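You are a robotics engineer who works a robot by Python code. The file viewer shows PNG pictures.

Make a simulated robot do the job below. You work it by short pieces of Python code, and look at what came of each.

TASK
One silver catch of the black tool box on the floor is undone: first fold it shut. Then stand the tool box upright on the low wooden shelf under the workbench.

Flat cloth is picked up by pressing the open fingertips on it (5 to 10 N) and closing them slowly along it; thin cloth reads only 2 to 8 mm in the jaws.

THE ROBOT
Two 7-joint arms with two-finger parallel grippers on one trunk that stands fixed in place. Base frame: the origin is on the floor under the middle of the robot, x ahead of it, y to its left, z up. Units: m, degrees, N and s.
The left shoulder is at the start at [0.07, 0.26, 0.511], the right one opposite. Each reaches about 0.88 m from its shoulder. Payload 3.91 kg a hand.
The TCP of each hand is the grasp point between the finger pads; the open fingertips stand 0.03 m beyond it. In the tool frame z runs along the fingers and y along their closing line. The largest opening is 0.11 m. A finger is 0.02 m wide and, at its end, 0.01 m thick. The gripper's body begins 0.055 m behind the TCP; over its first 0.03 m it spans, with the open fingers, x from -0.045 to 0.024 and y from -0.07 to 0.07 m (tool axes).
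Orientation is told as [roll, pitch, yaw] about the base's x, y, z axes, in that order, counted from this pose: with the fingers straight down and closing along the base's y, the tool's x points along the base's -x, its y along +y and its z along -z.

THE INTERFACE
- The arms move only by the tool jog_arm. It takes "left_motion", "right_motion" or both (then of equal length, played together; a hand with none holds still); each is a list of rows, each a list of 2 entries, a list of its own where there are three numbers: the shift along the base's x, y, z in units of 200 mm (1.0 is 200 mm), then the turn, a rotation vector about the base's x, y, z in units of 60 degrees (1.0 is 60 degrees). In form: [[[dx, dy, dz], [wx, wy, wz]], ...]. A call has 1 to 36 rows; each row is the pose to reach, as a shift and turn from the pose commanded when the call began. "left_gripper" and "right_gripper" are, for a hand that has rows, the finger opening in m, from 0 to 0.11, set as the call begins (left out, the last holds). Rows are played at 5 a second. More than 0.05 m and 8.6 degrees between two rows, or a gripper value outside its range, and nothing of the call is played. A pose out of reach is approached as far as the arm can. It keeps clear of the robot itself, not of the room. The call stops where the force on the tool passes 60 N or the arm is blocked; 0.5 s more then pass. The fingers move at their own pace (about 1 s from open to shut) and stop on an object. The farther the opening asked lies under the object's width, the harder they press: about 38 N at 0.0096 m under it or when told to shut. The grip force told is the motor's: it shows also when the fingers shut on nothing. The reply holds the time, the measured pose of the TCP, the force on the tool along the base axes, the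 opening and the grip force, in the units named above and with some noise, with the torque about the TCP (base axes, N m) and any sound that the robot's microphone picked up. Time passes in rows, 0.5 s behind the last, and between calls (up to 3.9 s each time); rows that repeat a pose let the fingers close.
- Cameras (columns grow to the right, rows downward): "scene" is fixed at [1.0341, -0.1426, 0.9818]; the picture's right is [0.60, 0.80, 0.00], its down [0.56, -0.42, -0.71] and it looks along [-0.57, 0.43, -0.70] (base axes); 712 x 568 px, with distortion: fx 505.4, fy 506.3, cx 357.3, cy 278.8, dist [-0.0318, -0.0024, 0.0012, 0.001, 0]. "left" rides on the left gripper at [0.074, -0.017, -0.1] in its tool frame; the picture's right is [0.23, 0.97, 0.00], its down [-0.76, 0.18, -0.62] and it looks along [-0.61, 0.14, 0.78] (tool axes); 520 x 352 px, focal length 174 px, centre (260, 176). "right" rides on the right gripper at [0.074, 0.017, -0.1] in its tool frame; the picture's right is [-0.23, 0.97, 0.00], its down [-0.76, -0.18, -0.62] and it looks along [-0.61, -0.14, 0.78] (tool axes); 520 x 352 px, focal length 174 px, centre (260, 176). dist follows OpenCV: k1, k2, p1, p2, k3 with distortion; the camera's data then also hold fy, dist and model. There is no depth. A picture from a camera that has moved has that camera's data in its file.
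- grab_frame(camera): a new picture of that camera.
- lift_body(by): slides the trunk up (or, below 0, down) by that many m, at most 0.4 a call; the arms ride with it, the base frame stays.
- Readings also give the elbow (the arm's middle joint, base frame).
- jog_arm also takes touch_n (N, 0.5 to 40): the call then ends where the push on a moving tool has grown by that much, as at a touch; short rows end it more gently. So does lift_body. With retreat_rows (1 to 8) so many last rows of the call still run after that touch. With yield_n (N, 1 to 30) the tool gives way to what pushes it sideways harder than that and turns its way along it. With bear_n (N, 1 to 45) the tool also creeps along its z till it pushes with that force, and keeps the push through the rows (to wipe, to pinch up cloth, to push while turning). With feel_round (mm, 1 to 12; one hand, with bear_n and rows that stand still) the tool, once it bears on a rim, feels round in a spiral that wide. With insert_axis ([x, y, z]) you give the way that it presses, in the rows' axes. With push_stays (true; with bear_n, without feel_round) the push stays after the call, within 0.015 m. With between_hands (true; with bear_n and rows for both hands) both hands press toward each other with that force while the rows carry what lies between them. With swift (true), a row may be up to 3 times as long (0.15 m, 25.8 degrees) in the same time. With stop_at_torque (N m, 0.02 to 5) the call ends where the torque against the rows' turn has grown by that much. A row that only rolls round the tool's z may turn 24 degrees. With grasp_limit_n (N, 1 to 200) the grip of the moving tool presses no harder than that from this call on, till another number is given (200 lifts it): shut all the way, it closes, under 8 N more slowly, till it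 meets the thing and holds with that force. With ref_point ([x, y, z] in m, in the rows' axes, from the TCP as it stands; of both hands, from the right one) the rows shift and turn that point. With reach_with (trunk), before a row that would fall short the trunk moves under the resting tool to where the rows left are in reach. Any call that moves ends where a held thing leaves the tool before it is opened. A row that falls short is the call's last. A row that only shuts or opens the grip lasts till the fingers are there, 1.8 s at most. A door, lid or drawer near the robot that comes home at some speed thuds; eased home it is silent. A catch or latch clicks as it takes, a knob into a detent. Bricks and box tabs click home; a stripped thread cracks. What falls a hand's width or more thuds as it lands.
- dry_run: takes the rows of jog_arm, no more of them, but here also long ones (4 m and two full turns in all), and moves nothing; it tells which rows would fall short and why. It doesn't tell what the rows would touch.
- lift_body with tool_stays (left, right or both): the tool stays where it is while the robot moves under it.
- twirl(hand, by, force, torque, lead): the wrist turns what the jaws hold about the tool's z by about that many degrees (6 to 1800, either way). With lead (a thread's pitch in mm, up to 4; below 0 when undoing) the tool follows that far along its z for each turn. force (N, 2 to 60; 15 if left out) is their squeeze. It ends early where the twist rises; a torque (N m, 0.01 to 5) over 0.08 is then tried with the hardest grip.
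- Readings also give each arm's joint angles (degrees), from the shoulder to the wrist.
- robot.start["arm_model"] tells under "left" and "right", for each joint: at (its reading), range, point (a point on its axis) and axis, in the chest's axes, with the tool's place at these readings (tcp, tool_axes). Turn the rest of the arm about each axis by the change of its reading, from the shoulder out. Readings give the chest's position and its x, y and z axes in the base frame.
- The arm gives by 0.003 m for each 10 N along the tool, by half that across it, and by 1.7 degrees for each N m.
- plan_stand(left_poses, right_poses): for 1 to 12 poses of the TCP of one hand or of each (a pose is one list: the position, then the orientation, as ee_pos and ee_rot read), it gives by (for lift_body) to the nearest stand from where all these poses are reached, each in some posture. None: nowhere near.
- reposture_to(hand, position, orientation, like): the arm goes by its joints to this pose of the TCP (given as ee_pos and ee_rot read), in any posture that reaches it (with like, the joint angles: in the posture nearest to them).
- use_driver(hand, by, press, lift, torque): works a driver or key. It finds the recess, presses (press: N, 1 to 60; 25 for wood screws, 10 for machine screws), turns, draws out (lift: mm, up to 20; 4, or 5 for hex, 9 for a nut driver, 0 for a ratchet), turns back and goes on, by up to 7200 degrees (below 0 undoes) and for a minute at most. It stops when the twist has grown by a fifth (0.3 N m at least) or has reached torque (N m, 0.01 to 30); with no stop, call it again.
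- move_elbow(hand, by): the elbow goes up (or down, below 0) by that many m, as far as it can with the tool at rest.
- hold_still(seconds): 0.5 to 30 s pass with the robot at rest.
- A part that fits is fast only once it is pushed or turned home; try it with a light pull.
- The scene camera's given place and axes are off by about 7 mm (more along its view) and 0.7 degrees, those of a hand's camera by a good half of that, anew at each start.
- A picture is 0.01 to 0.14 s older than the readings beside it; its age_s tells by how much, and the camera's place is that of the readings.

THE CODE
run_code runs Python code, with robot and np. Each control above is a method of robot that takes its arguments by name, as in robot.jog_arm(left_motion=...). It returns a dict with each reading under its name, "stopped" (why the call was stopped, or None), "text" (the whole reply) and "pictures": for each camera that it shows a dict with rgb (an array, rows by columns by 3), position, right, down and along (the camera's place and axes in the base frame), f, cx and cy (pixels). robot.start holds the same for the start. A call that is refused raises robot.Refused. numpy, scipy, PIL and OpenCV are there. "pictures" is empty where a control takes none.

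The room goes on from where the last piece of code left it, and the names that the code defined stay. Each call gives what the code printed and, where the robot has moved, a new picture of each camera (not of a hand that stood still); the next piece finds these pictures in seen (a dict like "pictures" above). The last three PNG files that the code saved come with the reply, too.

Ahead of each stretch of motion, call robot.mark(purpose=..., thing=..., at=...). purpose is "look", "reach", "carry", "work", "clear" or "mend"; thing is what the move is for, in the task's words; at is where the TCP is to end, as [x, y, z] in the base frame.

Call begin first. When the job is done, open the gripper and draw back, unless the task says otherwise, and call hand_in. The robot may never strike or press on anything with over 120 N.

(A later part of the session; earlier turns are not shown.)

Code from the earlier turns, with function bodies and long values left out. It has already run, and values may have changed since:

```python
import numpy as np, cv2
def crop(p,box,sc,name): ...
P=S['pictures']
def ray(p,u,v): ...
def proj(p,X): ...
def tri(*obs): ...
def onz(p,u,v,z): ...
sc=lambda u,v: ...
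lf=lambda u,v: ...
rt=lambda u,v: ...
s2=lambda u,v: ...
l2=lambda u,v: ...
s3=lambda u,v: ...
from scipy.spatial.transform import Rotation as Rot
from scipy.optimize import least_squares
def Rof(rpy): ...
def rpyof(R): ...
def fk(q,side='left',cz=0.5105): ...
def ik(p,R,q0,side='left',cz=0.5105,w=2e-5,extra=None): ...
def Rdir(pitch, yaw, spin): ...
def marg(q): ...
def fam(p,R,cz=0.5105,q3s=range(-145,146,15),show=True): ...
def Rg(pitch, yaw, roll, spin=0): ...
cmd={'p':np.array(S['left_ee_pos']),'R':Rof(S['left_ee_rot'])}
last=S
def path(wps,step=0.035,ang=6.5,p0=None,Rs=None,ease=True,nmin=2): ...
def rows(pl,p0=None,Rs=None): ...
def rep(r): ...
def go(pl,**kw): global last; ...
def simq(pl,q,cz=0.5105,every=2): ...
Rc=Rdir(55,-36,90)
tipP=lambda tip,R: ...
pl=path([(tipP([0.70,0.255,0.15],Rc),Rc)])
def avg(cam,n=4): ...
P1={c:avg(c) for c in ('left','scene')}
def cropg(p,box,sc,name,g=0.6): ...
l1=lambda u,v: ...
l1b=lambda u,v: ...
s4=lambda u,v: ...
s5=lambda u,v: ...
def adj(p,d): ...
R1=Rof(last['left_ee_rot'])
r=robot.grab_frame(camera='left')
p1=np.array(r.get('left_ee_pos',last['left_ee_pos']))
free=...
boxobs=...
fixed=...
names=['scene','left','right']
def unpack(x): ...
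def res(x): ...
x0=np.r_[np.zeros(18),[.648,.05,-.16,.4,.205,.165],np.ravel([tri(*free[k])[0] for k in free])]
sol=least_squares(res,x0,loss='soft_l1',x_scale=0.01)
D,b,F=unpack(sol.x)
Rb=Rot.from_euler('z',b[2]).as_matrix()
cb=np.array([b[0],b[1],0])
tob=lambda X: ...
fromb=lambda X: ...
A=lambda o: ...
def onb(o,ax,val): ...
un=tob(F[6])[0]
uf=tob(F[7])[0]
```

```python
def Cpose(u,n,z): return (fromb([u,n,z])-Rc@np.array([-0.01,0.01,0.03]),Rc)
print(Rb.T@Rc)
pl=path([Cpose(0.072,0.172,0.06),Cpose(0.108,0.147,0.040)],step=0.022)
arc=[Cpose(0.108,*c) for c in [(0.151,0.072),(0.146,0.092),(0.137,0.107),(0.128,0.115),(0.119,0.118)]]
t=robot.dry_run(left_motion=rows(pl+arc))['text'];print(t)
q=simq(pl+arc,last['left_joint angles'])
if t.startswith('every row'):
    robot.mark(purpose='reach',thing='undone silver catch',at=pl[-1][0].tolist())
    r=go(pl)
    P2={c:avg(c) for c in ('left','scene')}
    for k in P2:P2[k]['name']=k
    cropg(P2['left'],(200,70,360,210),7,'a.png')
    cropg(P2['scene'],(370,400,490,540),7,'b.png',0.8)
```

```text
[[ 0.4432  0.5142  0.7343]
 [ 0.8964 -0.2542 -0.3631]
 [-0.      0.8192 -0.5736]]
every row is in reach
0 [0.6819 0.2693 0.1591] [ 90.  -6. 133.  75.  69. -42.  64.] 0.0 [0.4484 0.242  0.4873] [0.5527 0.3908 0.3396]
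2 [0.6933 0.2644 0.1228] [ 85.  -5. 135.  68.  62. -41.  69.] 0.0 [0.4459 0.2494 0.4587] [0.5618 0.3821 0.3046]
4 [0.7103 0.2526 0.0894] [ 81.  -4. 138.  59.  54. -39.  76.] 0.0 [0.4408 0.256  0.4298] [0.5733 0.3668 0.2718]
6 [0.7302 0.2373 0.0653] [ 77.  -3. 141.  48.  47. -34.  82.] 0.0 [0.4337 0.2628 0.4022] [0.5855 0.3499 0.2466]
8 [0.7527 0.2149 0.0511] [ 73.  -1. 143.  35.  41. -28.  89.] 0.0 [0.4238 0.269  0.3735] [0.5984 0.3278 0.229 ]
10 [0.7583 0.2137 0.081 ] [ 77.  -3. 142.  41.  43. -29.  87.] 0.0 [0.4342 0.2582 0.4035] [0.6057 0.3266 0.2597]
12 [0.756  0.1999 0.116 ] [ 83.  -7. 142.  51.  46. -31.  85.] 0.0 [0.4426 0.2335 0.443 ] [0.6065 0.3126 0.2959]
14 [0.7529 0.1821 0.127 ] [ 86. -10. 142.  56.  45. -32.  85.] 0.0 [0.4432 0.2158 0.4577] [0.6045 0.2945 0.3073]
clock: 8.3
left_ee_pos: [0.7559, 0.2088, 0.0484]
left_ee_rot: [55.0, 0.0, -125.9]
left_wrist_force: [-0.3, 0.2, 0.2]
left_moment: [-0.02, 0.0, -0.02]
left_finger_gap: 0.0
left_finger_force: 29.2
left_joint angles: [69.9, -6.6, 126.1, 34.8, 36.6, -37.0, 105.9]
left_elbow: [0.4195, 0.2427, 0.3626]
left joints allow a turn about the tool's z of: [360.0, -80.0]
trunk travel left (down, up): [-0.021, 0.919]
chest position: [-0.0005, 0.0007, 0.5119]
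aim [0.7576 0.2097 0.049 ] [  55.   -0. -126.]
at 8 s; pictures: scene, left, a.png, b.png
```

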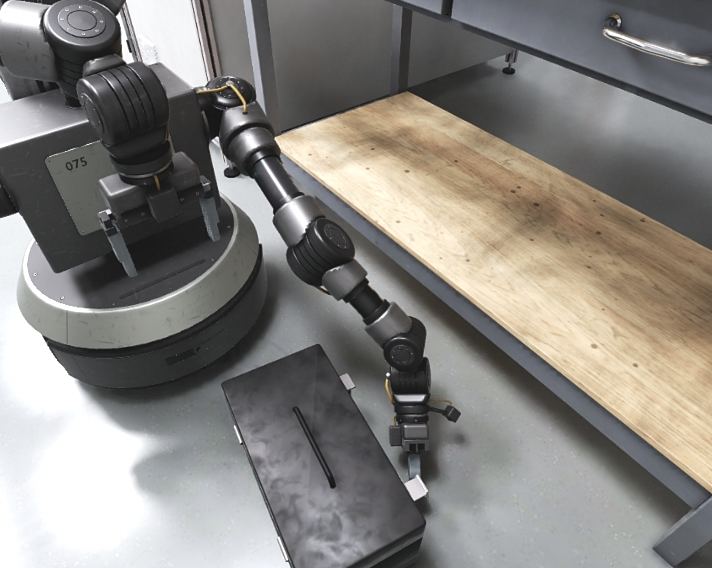

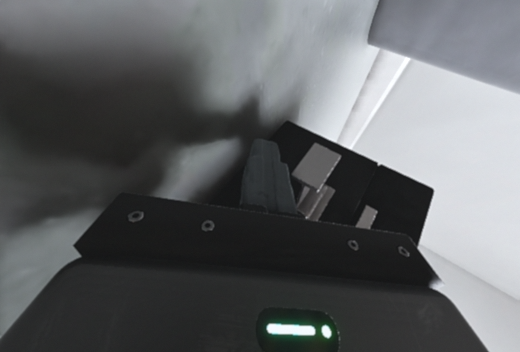

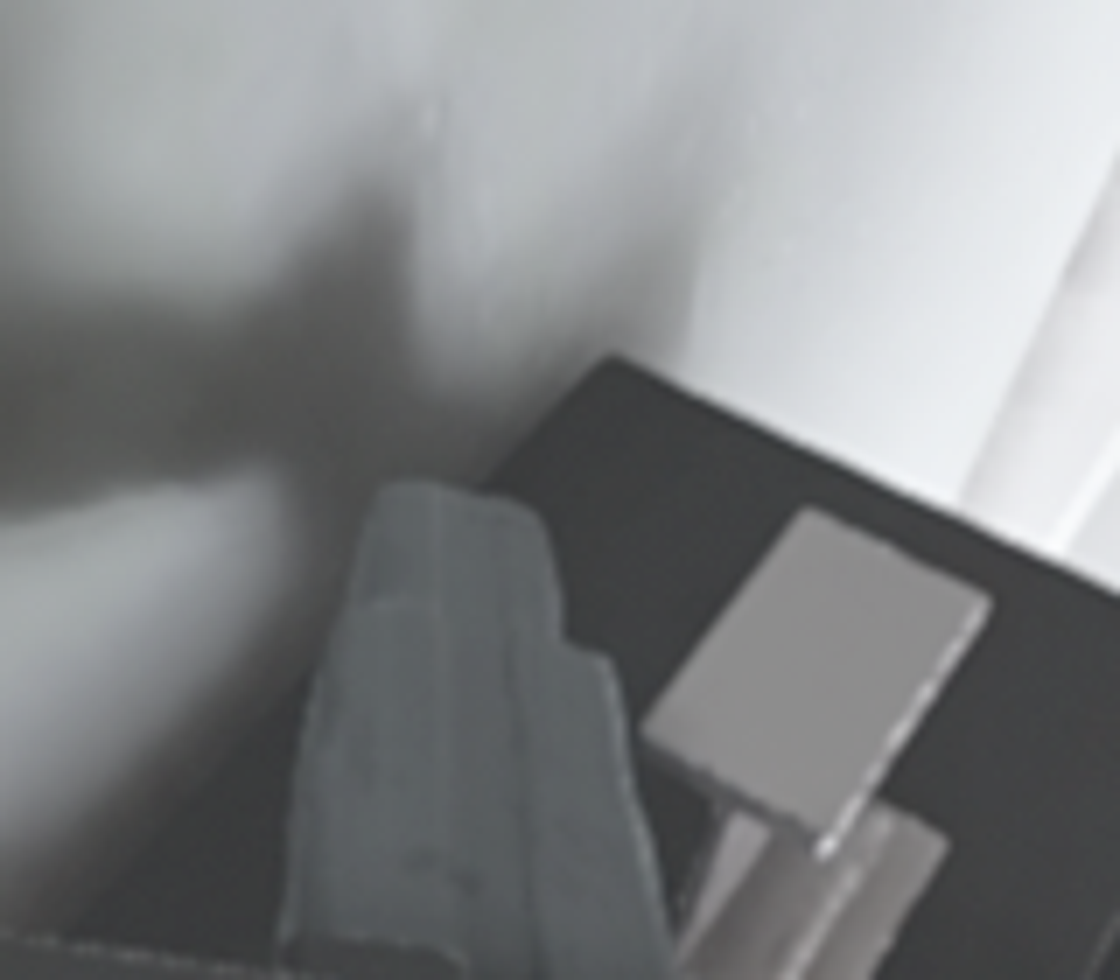

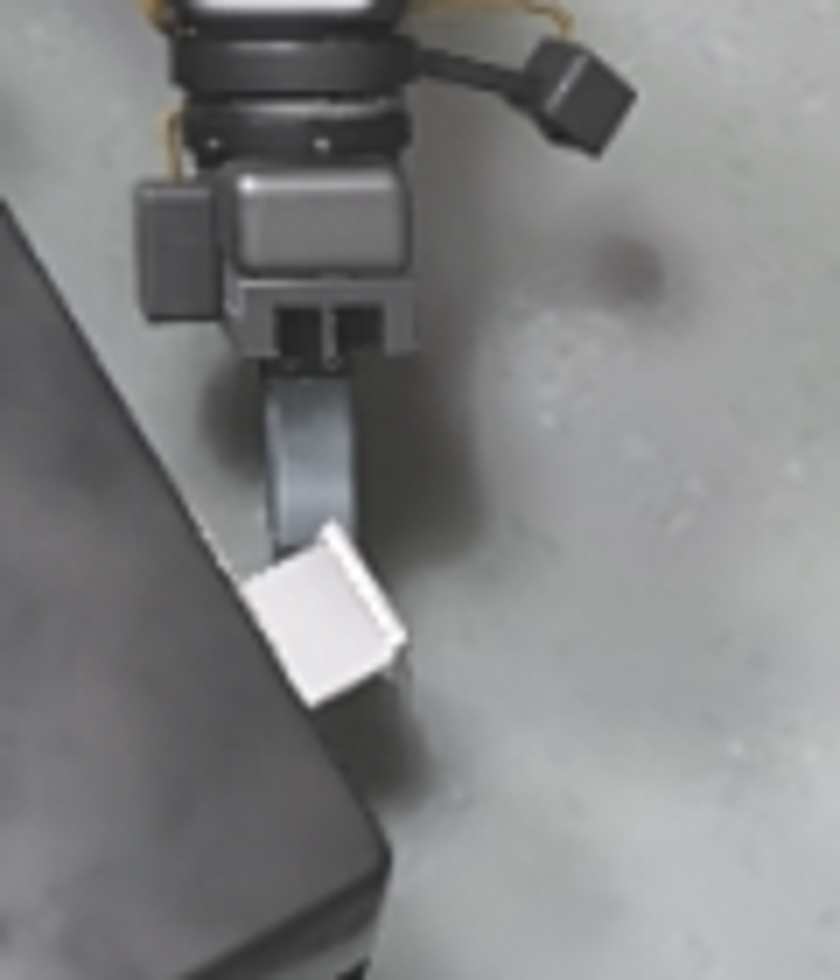

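```python
l3=lambda u,v:(P2['left'],200+u/7-.5,70+v/7-.5)
free['hookn'].append(l3(828,840));free['hookf'].append(l3(992,600))
free['tabn']=[l1(200,280),l3(640,728)];free['tabf']=[l1(355,147),l3(808,505)]
boxobs+= [((1,1,0),l3(612,350)),((1,1,1),(P2['left'],434,188))]
x0=np.r_[sol.x,tri(*free['tabn'])[0],tri(*free['tabf'])[0]]
sol=least_squares(res,x0,loss='soft_l1',x_scale=0.01)
D,b2,F=unpack(sol.x);print(D,b2);print(np.abs(res(sol.x)).max())
for X,k in zip(F,free): print(k,X,tob(X))
print('C now',tob(np.array(last['left_ee_pos'])+Rc@np.array([-0.01,0.01,0.03])))
```

```text
{'scene': array([ 0.0006, -0.0081,  0.0063,  0.005 ,  0.0095,  0.0094]), 'left': array([-0.0023,  0.0002,  0.004 , -0.002 ,  0.0009,  0.0031]), 'right': array([ 0.0019,  0.0008, -0.0046,  0.0006,  0.0065,  0.0002])} [ 0.6453  0.0579 -0.1682  0.3948  0.2043  0.1764]
3.682518089989628
k0 [0.4119 0.834  0.2474] [-0.3606  0.7266  0.2474]
k1 [0.4075 0.859  0.248 ] [-0.3691  0.7505  0.248 ]
k2 [0.4832 0.8362 0.2461] [-0.2907  0.7407  0.2461]
k3 [0.563  0.7173 0.2459] [-0.192   0.637   0.2459]
k4 [0.5224 0.5507 0.2462] [-0.2041  0.4659  0.2462]
k5 [0.3278 0.5202 0.2461] [-0.3907  0.4031  0.2461]
hookn [0.765  0.2019 0.0845] [0.0938 0.1629 0.0845]
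hookf [0.7993 0.1966 0.0854] [0.1285 0.1634 0.0854]
cn [0.5393 0.2091 0.1391] [-0.1298  0.132   0.1391]
cf [0.5754 0.204  0.1401] [-0.0934  0.133   0.1401]
hn [0.5758 0.0691 0.1932] [-0.0703  0.0001  0.1932]
hf [0.7129 0.047  0.1939] [0.0685 0.0015 0.1939]
tabn [0.7645 0.2039 0.0639] [0.093  0.1647 0.0639]
tabf [0.7995 0.1973 0.0636] [0.1286 0.1642 0.0636]
C now [0.1064 0.1458 0.0394]
at 8 s; pictures: none, as the robot has not moved
```

```python
arc=[Cpose(0.109,*c) for c in [(0.152,0.072),(0.147,0.092),(0.138,0.107),(0.129,0.115),(0.121,0.118)]]
pl=path(arc,step=0.006)
robot.mark(purpose='work',thing='undone silver catch',at=pl[-1][0].tolist())
r=go(pl,touch_n=14)
print('C now',tob(np.array(last['left_ee_pos'])+Rof(last['left_ee_rot'])@np.array([-0.01,0.01,0.03])))
P3={c:avg(c) for c in ('left','scene')}
for k in P3:P3[k]['name']=k
cropg(P3['left'],(200,70,360,210),7,'a.png')
cropg(P3['scene'],(320,350,490,550),5,'b.png',0.8)
```

```text
clock: 12.6
left_ee_pos: [0.753, 0.1842, 0.1263]
left_ee_rot: [54.9, 0.1, -125.6]
left_wrist_force: [0.4, 3.3, -1.0]
left_moment: [0.03, 0.05, 0.05]
left_finger_gap: 0.0
left_finger_force: 29.7
left_joint angles: [81.2, -15.8, 124.5, 55.6, 45.2, -42.0, 100.5]
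left_elbow: [0.4341, 0.1824, 0.4355]
left joints allow a turn about the tool's z of: [70.0, -90.0]
trunk travel left (down, up): [-0.021, 0.919]
chest position: [-0.0006, 0.0007, 0.5119]
heard: click
aim [0.7543 0.1839 0.127 ] [  55.   -0. -126.]
C now [0.1079 0.1212 0.1172]
at 13 s; pictures: scene, left, a.png, b.png
```

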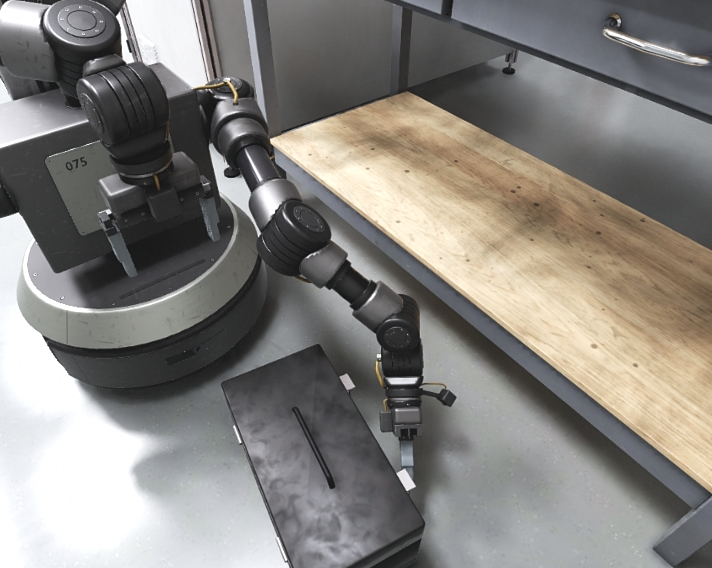

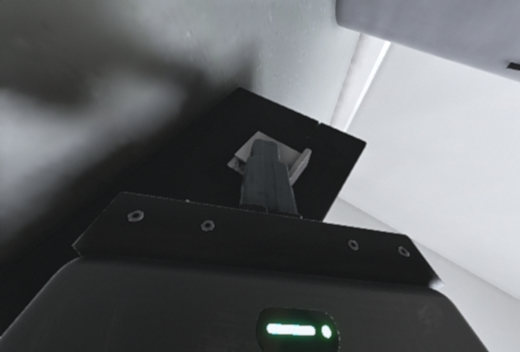

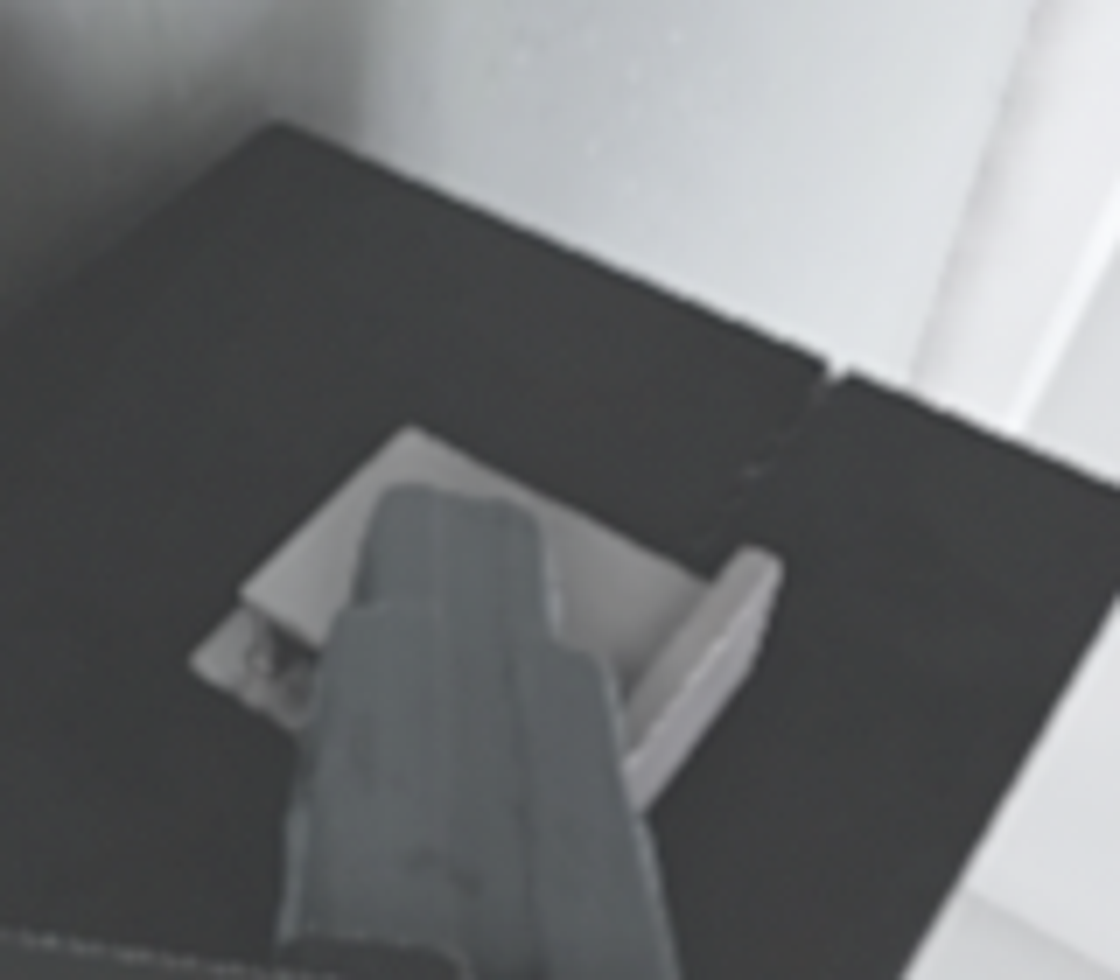

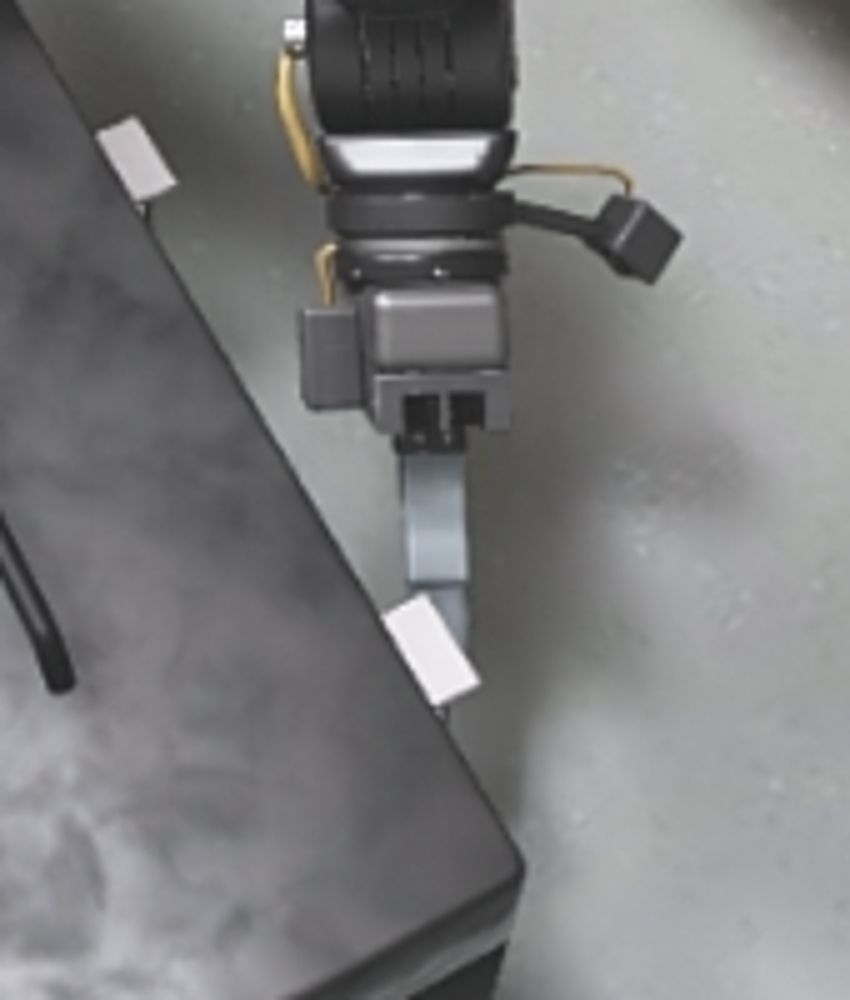

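```python
s6=lambda u,v:(P3['scene'],320+u/5-.5,350+v/5-.5)
for uv in [(135,115),(178,182),(425,592),(481,683)]: print('tab',onb(s6(*uv),2,0.1395))
print('corner',onb(s6(527,868),2,0.1764))
for uv in [(372,0),(531,55),(1156,296),(920,50),(905,75),(1150,148)]:
    o,d=ray(*A(s2(*uv))); print(uv,[(o+d*(y-o[1])/d[1]).round(3) for y in (0.42,0.46,0.5)])
for uv in [(271,140),(711,490),(409,92),(711,249)]: print('shelf',onz(*A((P['scene'],*uv)),0.246))
print('shelf edge L',[onz(*A(l2(*q)),0.246) for q in [(803,0),(620,510),(1247,432),(1005,590)]], 'rail',[onz(*A(l2(*q)),0.226) for q in [(780,0),(615,505)]])
print('leg foot',[onz(*A((P['scene'],*uv)),0) for uv in [(277,205),(289,201),(655,547)]])
o,d=ray(*A((P['right'],519,335)));print('right cam sees leg up to',o+d*(0.47-o[1])/d[1])
def tops(q,cz=0.5115):
    _,_,pts,ax=fk(q,cz=cz)
    t=lambda i,r,h:pts[i][2]+r*np.sqrt(1-ax[i][2]**2)+h*abs(ax[i][2])
    return np.array([t(3,.055,.05),t(4,.04,.042),t(5,.04,.04)]),pts
for pitch in (45,52,58):
  for x,yaw in ((0.55,0),(0.68,0),(0.76,0),(0.62,20)):
    R=Rg(pitch,yaw,0);p=np.array([x,0.63,0.458])-R@np.array([0,0,0.018])
    print(pitch,x,yaw)
    for q in fam(p,R,q3s=(-130,-100,-70,-40,-10),show=False):
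        t,pts=tops(q);print('    ',q.round(0),t.round(3),pts[3].round(3))
```

```text
tab [-0.1304  0.1326  0.1395]
tab [-0.0942  0.1332  0.1395]
tab [0.0943 0.1313 0.1395]
tab [0.1306 0.1313 0.1395]
corner [0.1983 0.1015 0.1764]
(372, 0) [array([0.369, 0.42 , 0.752]), array([0.322, 0.46 , 0.736]), array([0.275, 0.5  , 0.719])]
(531, 55) [array([0.513, 0.42 , 0.754]), array([0.476, 0.46 , 0.737]), array([0.439, 0.5  , 0.721])]
(1156, 296) [array([0.875, 0.42 , 0.752]), array([0.864, 0.46 , 0.736]), array([0.853, 0.5  , 0.719])]
(920, 50) [array([0.742, 0.42 , 0.814]), array([0.721, 0.46 , 0.802]), array([0.701, 0.5  , 0.789])]
(905, 75) [array([0.739, 0.42 , 0.802]), array([0.718, 0.46 , 0.789]), array([0.697, 0.5  , 0.776])]
(1150, 148) [array([0.848, 0.42 , 0.804]), array([0.835, 0.46 , 0.792]), array([0.822, 0.5  , 0.779])]
shelf [-0.1916  0.4777  0.246 ]
shelf [1.1001 0.4689 0.246 ]
shelf [-0.1907  1.0168  0.246 ]
shelf [0.834  1.0195 0.246 ]
shelf edge L [array([0.302 , 0.4796, 0.246 ]), array([0.7063, 0.4751, 0.246 ]), array([0.4687, 1.0178, 0.246 ]), array([0.7522, 1.0129, 0.246 ])] rail [array([0.3011, 0.473 , 0.226 ]), array([0.7225, 0.4727, 0.226 ])]
leg foot [array([-0.2127,  0.4798,  0.    ]), array([-0.2077,  0.523 ,  0.    ]), array([1.1118, 0.4838, 0.    ])]
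right cam sees leg up to [1.0449 0.47   0.5759]
45 0.55 0
     [ 151.   81. -130.   91.  -65.    2.  100.] [0.644 0.706 0.663] [0.129 0.629 0.577]
     [ 127.   82. -100.   90.  -72.   -1.   97.] [0.626 0.704 0.663] [0.139 0.631 0.556]
     [102.  82. -70.  89. -77.  -4.  96.] [0.61  0.702 0.663] [0.149 0.63  0.539]
     [ 79.  79. -40.  87. -84.  -9.  93.] [0.591 0.704 0.663] [0.165 0.628 0.517]
45 0.68 0
     [ 129.   59. -130.   64.  -47.   15.  102.] [0.696 0.708 0.663] [0.247 0.574 0.63 ]
     [ 115.   62. -100.   59.  -61.    6.   90.] [0.657 0.703 0.663] [0.258 0.579 0.593]
     [101.  61. -70.  54. -72.  -7.  79.] [0.632 0.707 0.663] [0.274 0.576 0.562]
     [ 89.  57. -40.  49. -81. -23.  70.] [0.607 0.705 0.663] [0.294 0.566 0.533]
45 0.76 0
     [ 114.   42. -130.   30.  -42.   33.   99.] [0.685 0.703 0.663] [0.35  0.494 0.615]
     [100.  39. -10.   2. -50. -49.  14.] [0.65  0.65  0.652] [0.357 0.495 0.592]
45 0.62 20
     [ 138.   66. -130.   85.  -59.   -8.  124.] [0.694 0.716 0.662] [0.202 0.596 0.629]
     [ 120.   69. -100.   83.  -70.  -16.  118.] [0.653 0.711 0.662] [0.213 0.604 0.587]
     [100.  69. -70.  80. -79. -23. 113.] [0.622 0.706 0.662] [0.229 0.603 0.551]
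52 0.55 0
     [ 153.   86. -130.   96.  -61.   -2.   98.] [0.612 0.679 0.643] [0.109 0.636 0.545]
     [ 125.   87. -100.   95.  -63.   -3.   97.] [0.604 0.678 0.643] [0.114 0.636 0.536]
     [ 97.  87. -70.  95. -65.  -4.  97.] [0.598 0.677 0.643] [0.117 0.636 0.528]
     [ 70.  86. -40.  94. -69.  -6.  95.] [0.589 0.676 0.643] [0.123 0.636 0.518]
     [ 49.  80. -10.  93. -78. -11.  92.] [0.562 0.678 0.643] [0.144 0.632 0.488]
52 0.68 0
     [ 130.   65. -130.   71.  -40.    9.  103.] [0.677 0.682 0.643] [0.222 0.593 0.614]
     [ 114.   68. -100.   69.  -52.    3.   93.] [0.638 0.677 0.643] [0.23  0.598 0.576]
     [ 96.  67. -70.  65. -62.  -6.  84.] [0.611 0.68  0.643] [0.244 0.596 0.542]
     [ 82.  62. -40.  62. -72. -17.  75.] [0.582 0.681 0.643] [0.264 0.586 0.508]
     [ 73.  54. -10.  57. -82. -35.  64.] [0.547 0.668 0.644] [0.295 0.564 0.477]
52 0.76 0
     [ 118.   50. -130.   47.  -32.   22.  105.] [0.684 0.679 0.643] [0.311 0.535 0.615]
     [ 108.   51. -100.   39.  -49.   13.   85.] [0.648 0.678 0.643] [0.323 0.533 0.588]
     [100.  48. -70.  29. -60.  -2.  65.] [0.64  0.686 0.644] [0.338 0.523 0.57 ]
     [ 94.  46. -40.  23. -64. -21.  48.] [0.629 0.675 0.643] [0.345 0.518 0.555]
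     [ 87.  43. -10.  26. -63. -43.  34.] [0.59  0.643 0.641] [0.35  0.516 0.526]
52 0.62 20
     [ 139.   71. -130.   92.  -54.  -16.  124.] [0.673 0.692 0.644] [0.183 0.609 0.609]
     [ 118.   74. -100.   90.  -63.  -21.  119.] [0.636 0.688 0.644] [0.192 0.615 0.571]
     [ 97.  73. -70.  89. -70. -26. 115.] [0.607 0.682 0.644] [0.204 0.614 0.538]
     [ 77.  69. -40.  87. -79. -33. 110.] [0.574 0.683 0.644] [0.223 0.607 0.501]
58 0.55 0
     [ 154.   91. -130.   99.  -56.   -5.   96.] [0.584 0.653 0.624] [0.094 0.639 0.516]
     [ 123.   91. -100.   99.  -55.   -5.   97.] [0.587 0.653 0.625] [0.093 0.639 0.52 ]
     [ 92.  91. -70.  99. -54.  -5.  97.] [0.59  0.653 0.625] [0.091 0.639 0.523]
     [ 61.  92. -40.  99. -53.  -4.  97.] [0.594 0.654 0.625] [0.09  0.639 0.528]
58 0.68 0
     [ 130.   69. -130.   76.  -33.    5.  103.] [0.659 0.658 0.625] [0.204 0.605 0.598]
     [ 111.   72. -100.   75.  -44.    0.   94.] [0.622 0.653 0.624] [0.21  0.61  0.561]
     [ 92.  71. -70.  72. -53.  -5.  87.] [0.596 0.654 0.624] [0.22  0.608 0.528]
     [ 76.  67. -40.  70. -63. -14.  78.] [0.566 0.657 0.625] [0.238 0.6   0.493]
     [ 66.  58. -10.  66. -75. -28.  67.] [0.527 0.65  0.625] [0.271 0.577 0.454]
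58 0.76 0
     [ 118.   55. -130.   54.  -25.   16.  107.] [0.674 0.657 0.625] [0.29  0.555 0.606]
     [ 106.   57. -100.   50.  -40.    9.   90.] [0.631 0.653 0.624] [0.295 0.56  0.573]
     [ 95.  55. -70.  45. -52.  -2.  74.] [0.611 0.659 0.625] [0.307 0.555 0.543]
     [ 86.  52. -40.  40. -60. -17.  58.] [0.591 0.656 0.626] [0.322 0.544 0.517]
     [ 79.  46. -10.  38. -63. -36.  41.] [0.558 0.631 0.625] [0.337 0.529 0.49 ]
58 0.62 20
     [ 138.   74. -130.   96.  -48.  -23.  122.] [0.653 0.669 0.626] [0.168 0.618 0.591]
     [ 116.   77. -100.   95.  -56.  -26.  118.] [0.62  0.664 0.626] [0.175 0.622 0.557]
     [ 93.  77. -70.  94. -62. -29. 114.] [0.595 0.66  0.626] [0.183 0.622 0.528]
     [ 71.  73. -40.  93. -69. -34. 109.] [0.565 0.658 0.625] [0.198 0.617 0.494]
     [ 57.  64. -10.  91. -81. -43. 102.] [0.517 0.657 0.625] [0.232 0.597 0.443]
at 13 s; pictures: none, as the robot has not moved
```

```python
YAW=np.degrees(b2[2])
RG=Rg(50,YAW,0)
pA=np.array([0.76,0.22,0.35])
plr=path([Cpose(0.096,0.152,0.119),Cpose(0.09,0.165,0.17),(pA,Rc)],step=0.03)
qA=simq(plr,last['left_joint angles'])
def segd(a,b,c,d):
    s=np.linspace(0,1,20)[:,None];X=a+(b-a)*s;Y=c+(d-c)*s
    return np.min(np.linalg.norm(X[:,None]-Y[None],axis=2))
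def clr(q):
    p,R,pts,_=fk(q);f=(np.array([0.458,0.042,0.526]),np.array([0.458,0.045,0.66]))
    return round(min(segd(pts[3],pts[4],*f),segd(pts[4],pts[5],*f))-0.065,3)
for pB in ([0.74,0.18,0.35],[0.68,0.15,0.34],[0.65,0.09,0.28],[0.625,0.06,0.25],[0.632,0.06,0.205]):
    print(pB)
    for q in fam(np.array(pB),RG,q3s=(-125,-105,-85,-65),show=False):
        tr=np.array([fk(qA+(q-qA)*s)[0] for s in np.linspace(0,1,21)])
        print('   ',q.round(0),clr(q),'direct z range',tr[:,2].min().round(2),tr[:,2].max().round(2),'y',tr[:,1].min().round(2),tr[:,1].max().round(2))
print(robot.dry_run(left_motion=rows(plr))['text'])
print(robot.dry_run(left_motion=rows([(pA,Rc),(np.array([0.68,0.15,0.34]),RG),(np.array([0.632,0.06,0.205]),RG)]))['text'])
```

```text
0 [0.7515 0.196  0.1271] [ 81. -15. 123.  55.  47. -43.  99.] 0.0 [0.4354 0.1902 0.4351] [0.607  0.2904 0.3114]
2 [0.7441 0.2261 0.1462] [ 82. -13. 120.  59.  54. -45.  95.] 0.0 [0.4394 0.2013 0.446 ] [0.6047 0.3212 0.3315]
4 [0.7433 0.2305 0.2071] [ 88. -15. 117.  65.  63. -45.  91.] 0.0 [0.4422 0.1898 0.4863] [0.6061 0.3283 0.3926]
6 [0.7464 0.2293 0.2625] [ 94. -16. 114.  68.  69. -43.  90.] 0.0 [0.4413 0.1822 0.5213] [0.6077 0.3295 0.4476]
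8 [0.7538 0.2247 0.3187] [ 99. -17. 112.  69.  73. -40.  92.] 0.0 [0.4378 0.1774 0.555 ] [0.6107 0.3263 0.5027]
10 [0.76 0.22 0.35] [101. -17. 111.  68.  74. -38.  94.] 0.0 [0.4348 0.1758 0.5728] [0.6135 0.3218 0.5331]
[0.74, 0.18, 0.35]
    [ 111.   23. -125.   89.  -35.  -22.  144.] 0.146 direct z range 0.35 1.12 y -0.08 0.58
    [ 101.   28. -105.   87.  -46.  -27.  133.] 0.152 direct z range 0.35 1.08 y 0.01 0.6
    [ 90.  30. -85.  86. -55. -34. 124.] 0.155 direct z range 0.35 1.01 y 0.08 0.61
    [ 79.  28. -65.  84. -63. -42. 114.] 0.155 direct z range 0.35 0.93 y 0.13 0.62
[0.68, 0.15, 0.34]
    [ 113.   22. -125.  102.  -41.  -31.  155.] 0.095 direct z range 0.34 1.13 y -0.11 0.58
    [ 101.   28. -105.  101.  -53.  -36.  146.] 0.099 direct z range 0.34 1.09 y -0.03 0.61
    [ 89.  29. -85.  99. -64. -42. 139.] 0.102 direct z range 0.34 1.03 y 0.04 0.62
    [ 78.  27. -65.  98. -75. -48. 132.] 0.102 direct z range 0.34 0.94 y 0.09 0.62
[0.65, 0.09, 0.28]
    [ 106.   13. -125.  103.  -44.  -40.  164.] 0.042 direct z range 0.28 1.1 y -0.17 0.55
    [  94.   19. -105.  101.  -56.  -45.  154.] 0.054 direct z range 0.28 1.05 y -0.08 0.57
    [ 82.  22. -85. 100. -66. -52. 144.] 0.066 direct z range 0.28 0.98 y -0.01 0.59
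    [ 69.  20. -65.  99. -76. -60. 135.] 0.078 direct z range 0.28 0.88 y 0.05 0.59
[0.625, 0.06, 0.25]
    [ 103.    8. -125.  103.  -48.  -44.  171.] 0.03 direct z range 0.25 1.09 y -0.2 0.53
    [  91.   15. -105.  102.  -60.  -51.  160.] 0.039 direct z range 0.25 1.03 y -0.11 0.55
    [ 78.  17. -85. 101. -70. -58. 149.] 0.053 direct z range 0.25 0.95 y -0.03 0.57
    [ 65.  16. -65. 100. -78. -66. 137.] 0.07 direct z range 0.25 0.84 y 0.02 0.57
[0.632, 0.06, 0.205]
    [  96.    9. -125.   99.  -43.  -48.  163.] 0.072 direct z range 0.2 1.05 y -0.18 0.53
    [  84.   16. -105.   98.  -50.  -54.  149.] 0.088 direct z range 0.2 0.98 y -0.08 0.55
    [ 71.  19. -85.  97. -55. -61. 133.] 0.106 direct z range 0.2 0.89 y -0.0 0.57
    [ 57.  18. -65.  97. -54. -68. 113.] 0.131 direct z range 0.2 0.78 y 0.05 0.57
every row is in reach
left hand would fall short: row 2, 3 (row 2: the arm would meet the robot's body; short by 0.054 m and 56.0 degrees; another posture of the arm reaches the last pose; with reach_with the robot looks for a place from which the rows are in reach)
at 13 s; pictures: scene
```

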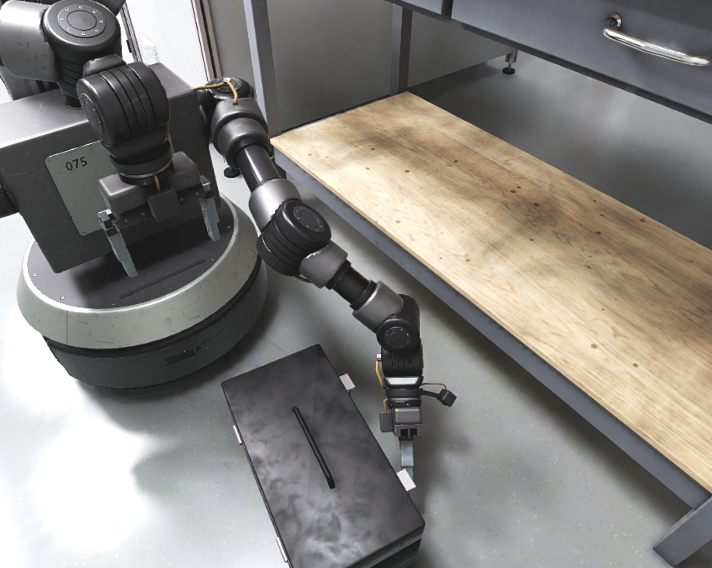

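```python
robot.mark(purpose='clear',thing='silver catch',at=pA.tolist())
r=go(plr)
P4={'left':avg('left',2)};P4['left']['name']='left'
cropg(P4['left'],(0,0,520,352),2.4,'a.png')
pB=np.array([0.68,0.13,0.33])
qB,e=ik(pB,RG,np.array([89,27,-90,100,-64,-44,141.]));print(qB,e)
robot.mark(purpose='reach',thing='tool box handle',at=pB.tolist())
try:
    r=robot.reposture_to(hand='left',position=pB.tolist(),orientation=rpyof(RG).tolist(),like=qB.tolist())
    last=r;rep(r);cmd['p'],cmd['R']=pB,RG
except robot.Refused as ex: print('refused',ex)
```

```text
clock: 15.2
left_ee_pos: [0.7599, 0.2179, 0.3524]
left_ee_rot: [55.1, 0.1, -125.8]
left_wrist_force: [0.2, -0.1, -0.8]
left_moment: [0.01, 0.02, 0.01]
left_finger_gap: 0.0
left_finger_force: 29.6
left_joint angles: [104.8, -15.9, 119.5, 69.6, 70.4, -33.0, 90.5]
left_elbow: [0.4327, 0.1816, 0.5897]
left joints allow a turn about the tool's z of: [360.0, -90.0]
trunk travel left (down, up): [-0.021, 0.919]
chest position: [-0.0, 0.0009, 0.5112]
aim [0.76 0.22 0.35] [  55.   -0. -126.]
[ 90.1803  26.3909 -88.2763  98.2225 -62.8727 -42.2773 140.9021] 5.111740073331511e-07
clock: 21.3
left_ee_pos: [0.6801, 0.1295, 0.3296]
left_ee_rot: [-0.2, -50.2, -9.6]
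left_wrist_force: [-0.3, 0.1, -0.2]
left_moment: [-0.03, 0.0, 0.0]
left_finger_gap: 0.0
left_finger_force: 29.2
left_joint angles: [88.3, 26.4, -84.8, 98.0, -64.7, -43.3, 139.6]
left_elbow: [0.4239, 0.4012, 0.5016]
trunk travel left (down, up): [-0.021, 0.919]
chest position: [0.0004, -0.0002, 0.5082]
at 21 s; pictures: scene, left, a.png
```

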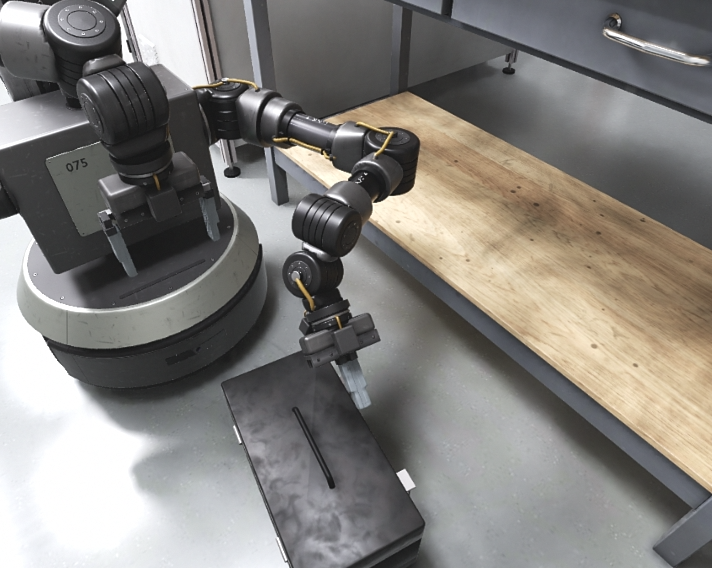

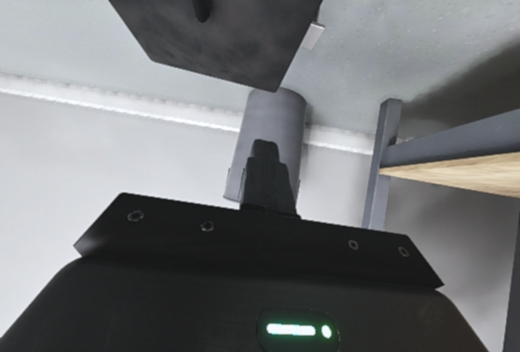

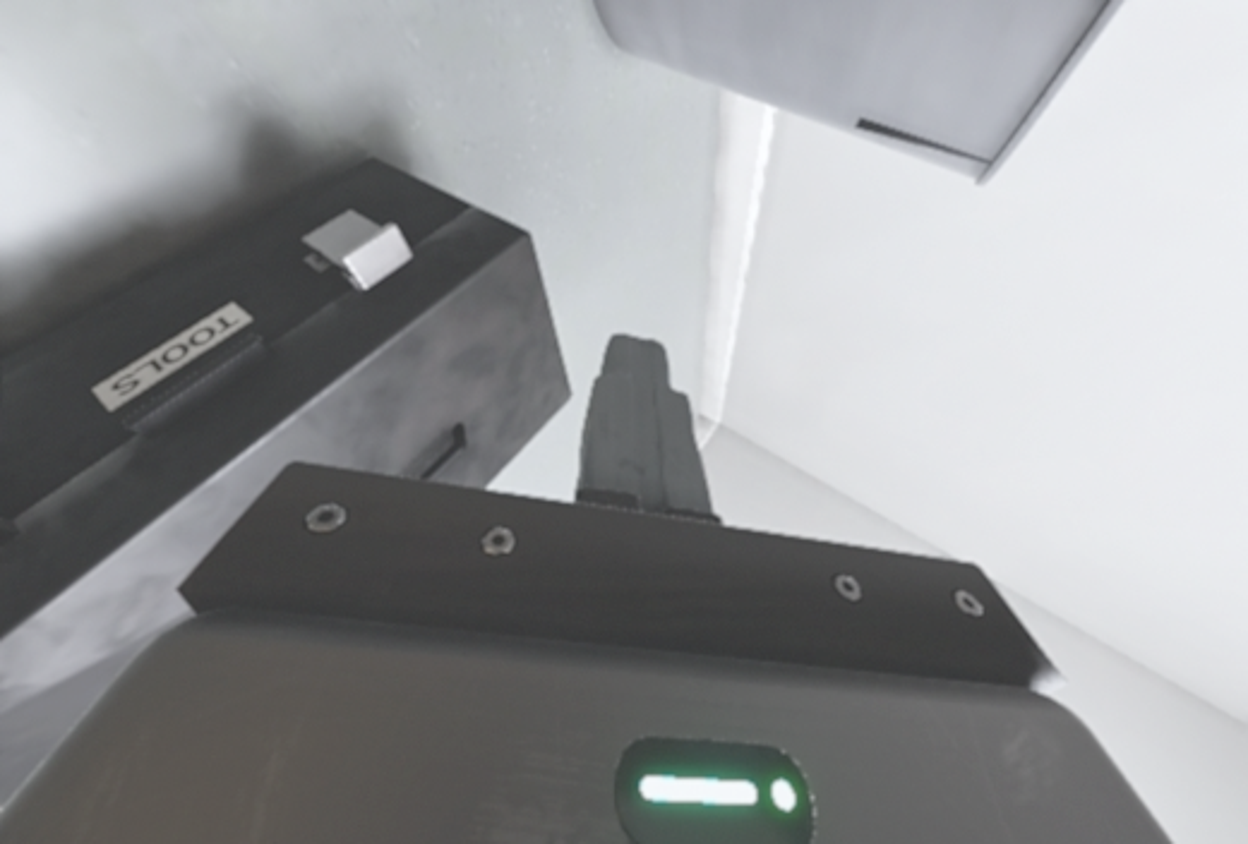

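```python
P5={c:avg(c) for c in ('left','scene','right')}
for k in P5:P5[k]['name']=k
cropg(P5['left'],(0,0,520,352),2.4,'a.png')
cropg(P4['left'],(160,160,220,210),16,'b.png',0.5)
cropg(P1['left'],(280,180,320,225),20,'c.png',0.7)
hc=fromb([0,-0.0005,0.194])
def Gp(h,yaw): 
    R=Rg(50,yaw,0);return (np.array(h)-R@np.array([0,0,0.02]),R)
g=Gp(hc,YAW);print(g[0])
pl=path([(g[0]+[0,0.002,0.04],RG),g],step=0.03)
carry=path([Gp(hc+[0,0.005,0.04],YAW),Gp([0.635,0.17,0.35],-6),Gp([0.63,0.31,0.462],-2),Gp([0.62,0.63,0.462],0)],p0=g[0],Rs=RG,step=0.035)
print(len(pl),len(carry),robot.dry_run(left_motion=rows(pl+carry))['text'])
q=np.array(last['left_joint angles'])
for p,R in pl+carry:
    q,e=ik(p,R,q);t,pts=tops(q);print(p.round(3),q.round(0),clr(q),t.round(3),pts[3].round(3))
```

```text
[0.6299 0.0592 0.2069]
8 22 every row is in reach
[0.674 0.121 0.326] [ 88.  25. -85.  99. -66. -45. 142.] 0.081 [0.555 0.558 0.503] [0.425 0.394 0.501]
[0.661 0.105 0.315] [ 87.  23. -86. 100. -68. -47. 146.] 0.065 [0.549 0.549 0.491] [0.429 0.381 0.495]
[0.647 0.086 0.298] [ 86.  21. -87. 101. -69. -50. 150.] 0.049 [0.539 0.535 0.473] [0.434 0.364 0.485]
[0.636 0.072 0.279] [ 84.  19. -88. 101. -70. -53. 152.] 0.041 [0.529 0.518 0.454] [0.436 0.351 0.473]
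[0.631 0.063 0.258] [ 82.  18. -90. 101. -67. -55. 151.] 0.047 [0.517 0.498 0.434] [0.436 0.345 0.46 ]
[0.63  0.06  0.236] [ 80.  17. -92. 100. -62. -56. 148.] 0.065 [0.506 0.475 0.412] [0.434 0.344 0.447]
[0.63  0.059 0.216] [ 79.  18. -94.  99. -57. -57. 144.] 0.083 [0.498 0.455 0.393] [0.432 0.345 0.436]
[0.63  0.059 0.207] [ 78.  18. -95.  98. -54. -58. 142.] 0.093 [0.494 0.445 0.384] [0.431 0.345 0.432]
[0.63  0.06  0.219] [ 79.  18. -94.  99. -58. -57. 145.] 0.081 [0.499 0.458 0.396] [0.433 0.345 0.439]
[0.63  0.064 0.245] [ 81.  18. -92. 101. -64. -55. 149.] 0.058 [0.513 0.484 0.42 ] [0.435 0.346 0.454]
[0.629 0.076 0.273] [ 84.  19. -90. 103. -71. -53. 155.] 0.04 [0.53  0.514 0.447] [0.437 0.352 0.475]
[0.627 0.098 0.3  ] [ 87.  21. -89. 106. -75. -51. 159.] 0.04 [0.547 0.539 0.472] [0.434 0.368 0.495]
[0.624 0.125 0.324] [ 90.  25. -88. 110. -78. -48. 162.] 0.054 [0.565 0.563 0.496] [0.426 0.391 0.513]
[0.621 0.154 0.347] [ 92.  29. -86. 113. -80. -45. 163.] 0.074 [0.584 0.589 0.519] [0.416 0.415 0.529]
[0.619 0.18  0.371] [ 95.  32. -85. 115. -82. -41. 162.] 0.092 [0.602 0.614 0.543] [0.404 0.437 0.544]
[0.618 0.205 0.399] [ 98.  36. -83. 116. -83. -37. 161.] 0.112 [0.621 0.643 0.57 ] [0.391 0.457 0.56 ]
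[0.617 0.231 0.427] [101.  39. -81. 116. -84. -33. 159.] 0.135 [0.639 0.672 0.6  ] [0.376 0.476 0.575]
[0.616 0.258 0.452] [104.  43. -80. 116. -84. -29. 156.] 0.159 [0.654 0.696 0.626] [0.359 0.495 0.587]
[0.615 0.286 0.47 ] [105.  46. -79. 115. -84. -27. 153.] 0.185 [0.66  0.712 0.644] [0.342 0.512 0.592]
[0.615 0.315 0.475] [105.  50. -78. 114. -83. -25. 149.] 0.212 [0.656 0.716 0.651] [0.325 0.531 0.588]
[0.613 0.346 0.475] [105.  54. -78. 113. -81. -24. 143.] 0.242 [0.649 0.714 0.652] [0.305 0.55  0.58 ]
[0.612 0.377 0.475] [104.  58. -77. 112. -78. -23. 137.] 0.273 [0.642 0.711 0.653] [0.285 0.567 0.573]
[0.611 0.41  0.475] [103.  62. -76. 109. -76. -21. 132.] 0.305 [0.635 0.708 0.654] [0.265 0.581 0.566]
[0.61  0.443 0.475] [103.  66. -76. 107. -74. -19. 125.] 0.337 [0.629 0.704 0.654] [0.246 0.593 0.56 ]
[0.609 0.478 0.475] [102.  69. -76. 103. -72. -17. 119.] 0.371 [0.624 0.701 0.655] [0.229 0.602 0.554]
[0.608 0.513 0.475] [102.  72. -76.  99. -70. -14. 113.] 0.406 [0.62  0.697 0.655] [0.213 0.609 0.55 ]
[0.607 0.55  0.475] [102.  74. -76.  94. -68. -11. 106.] 0.442 [0.617 0.694 0.655] [0.201 0.614 0.548]
[0.606 0.587 0.475] [102.  75. -76.  87. -67.  -8. 100.] 0.479 [0.615 0.69  0.654] [0.193 0.618 0.546]
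[0.605 0.616 0.475] [103.  75. -76.  82. -66.  -6.  94.] 0.508 [0.615 0.688 0.654] [0.19  0.619 0.546]
[0.605 0.63  0.475] [103.  75. -76.  79. -66.  -4.  92.] 0.521 [0.616 0.689 0.654] [0.19  0.619 0.547]
at 21 s; pictures: scene, a.png, b.png, c.png
```

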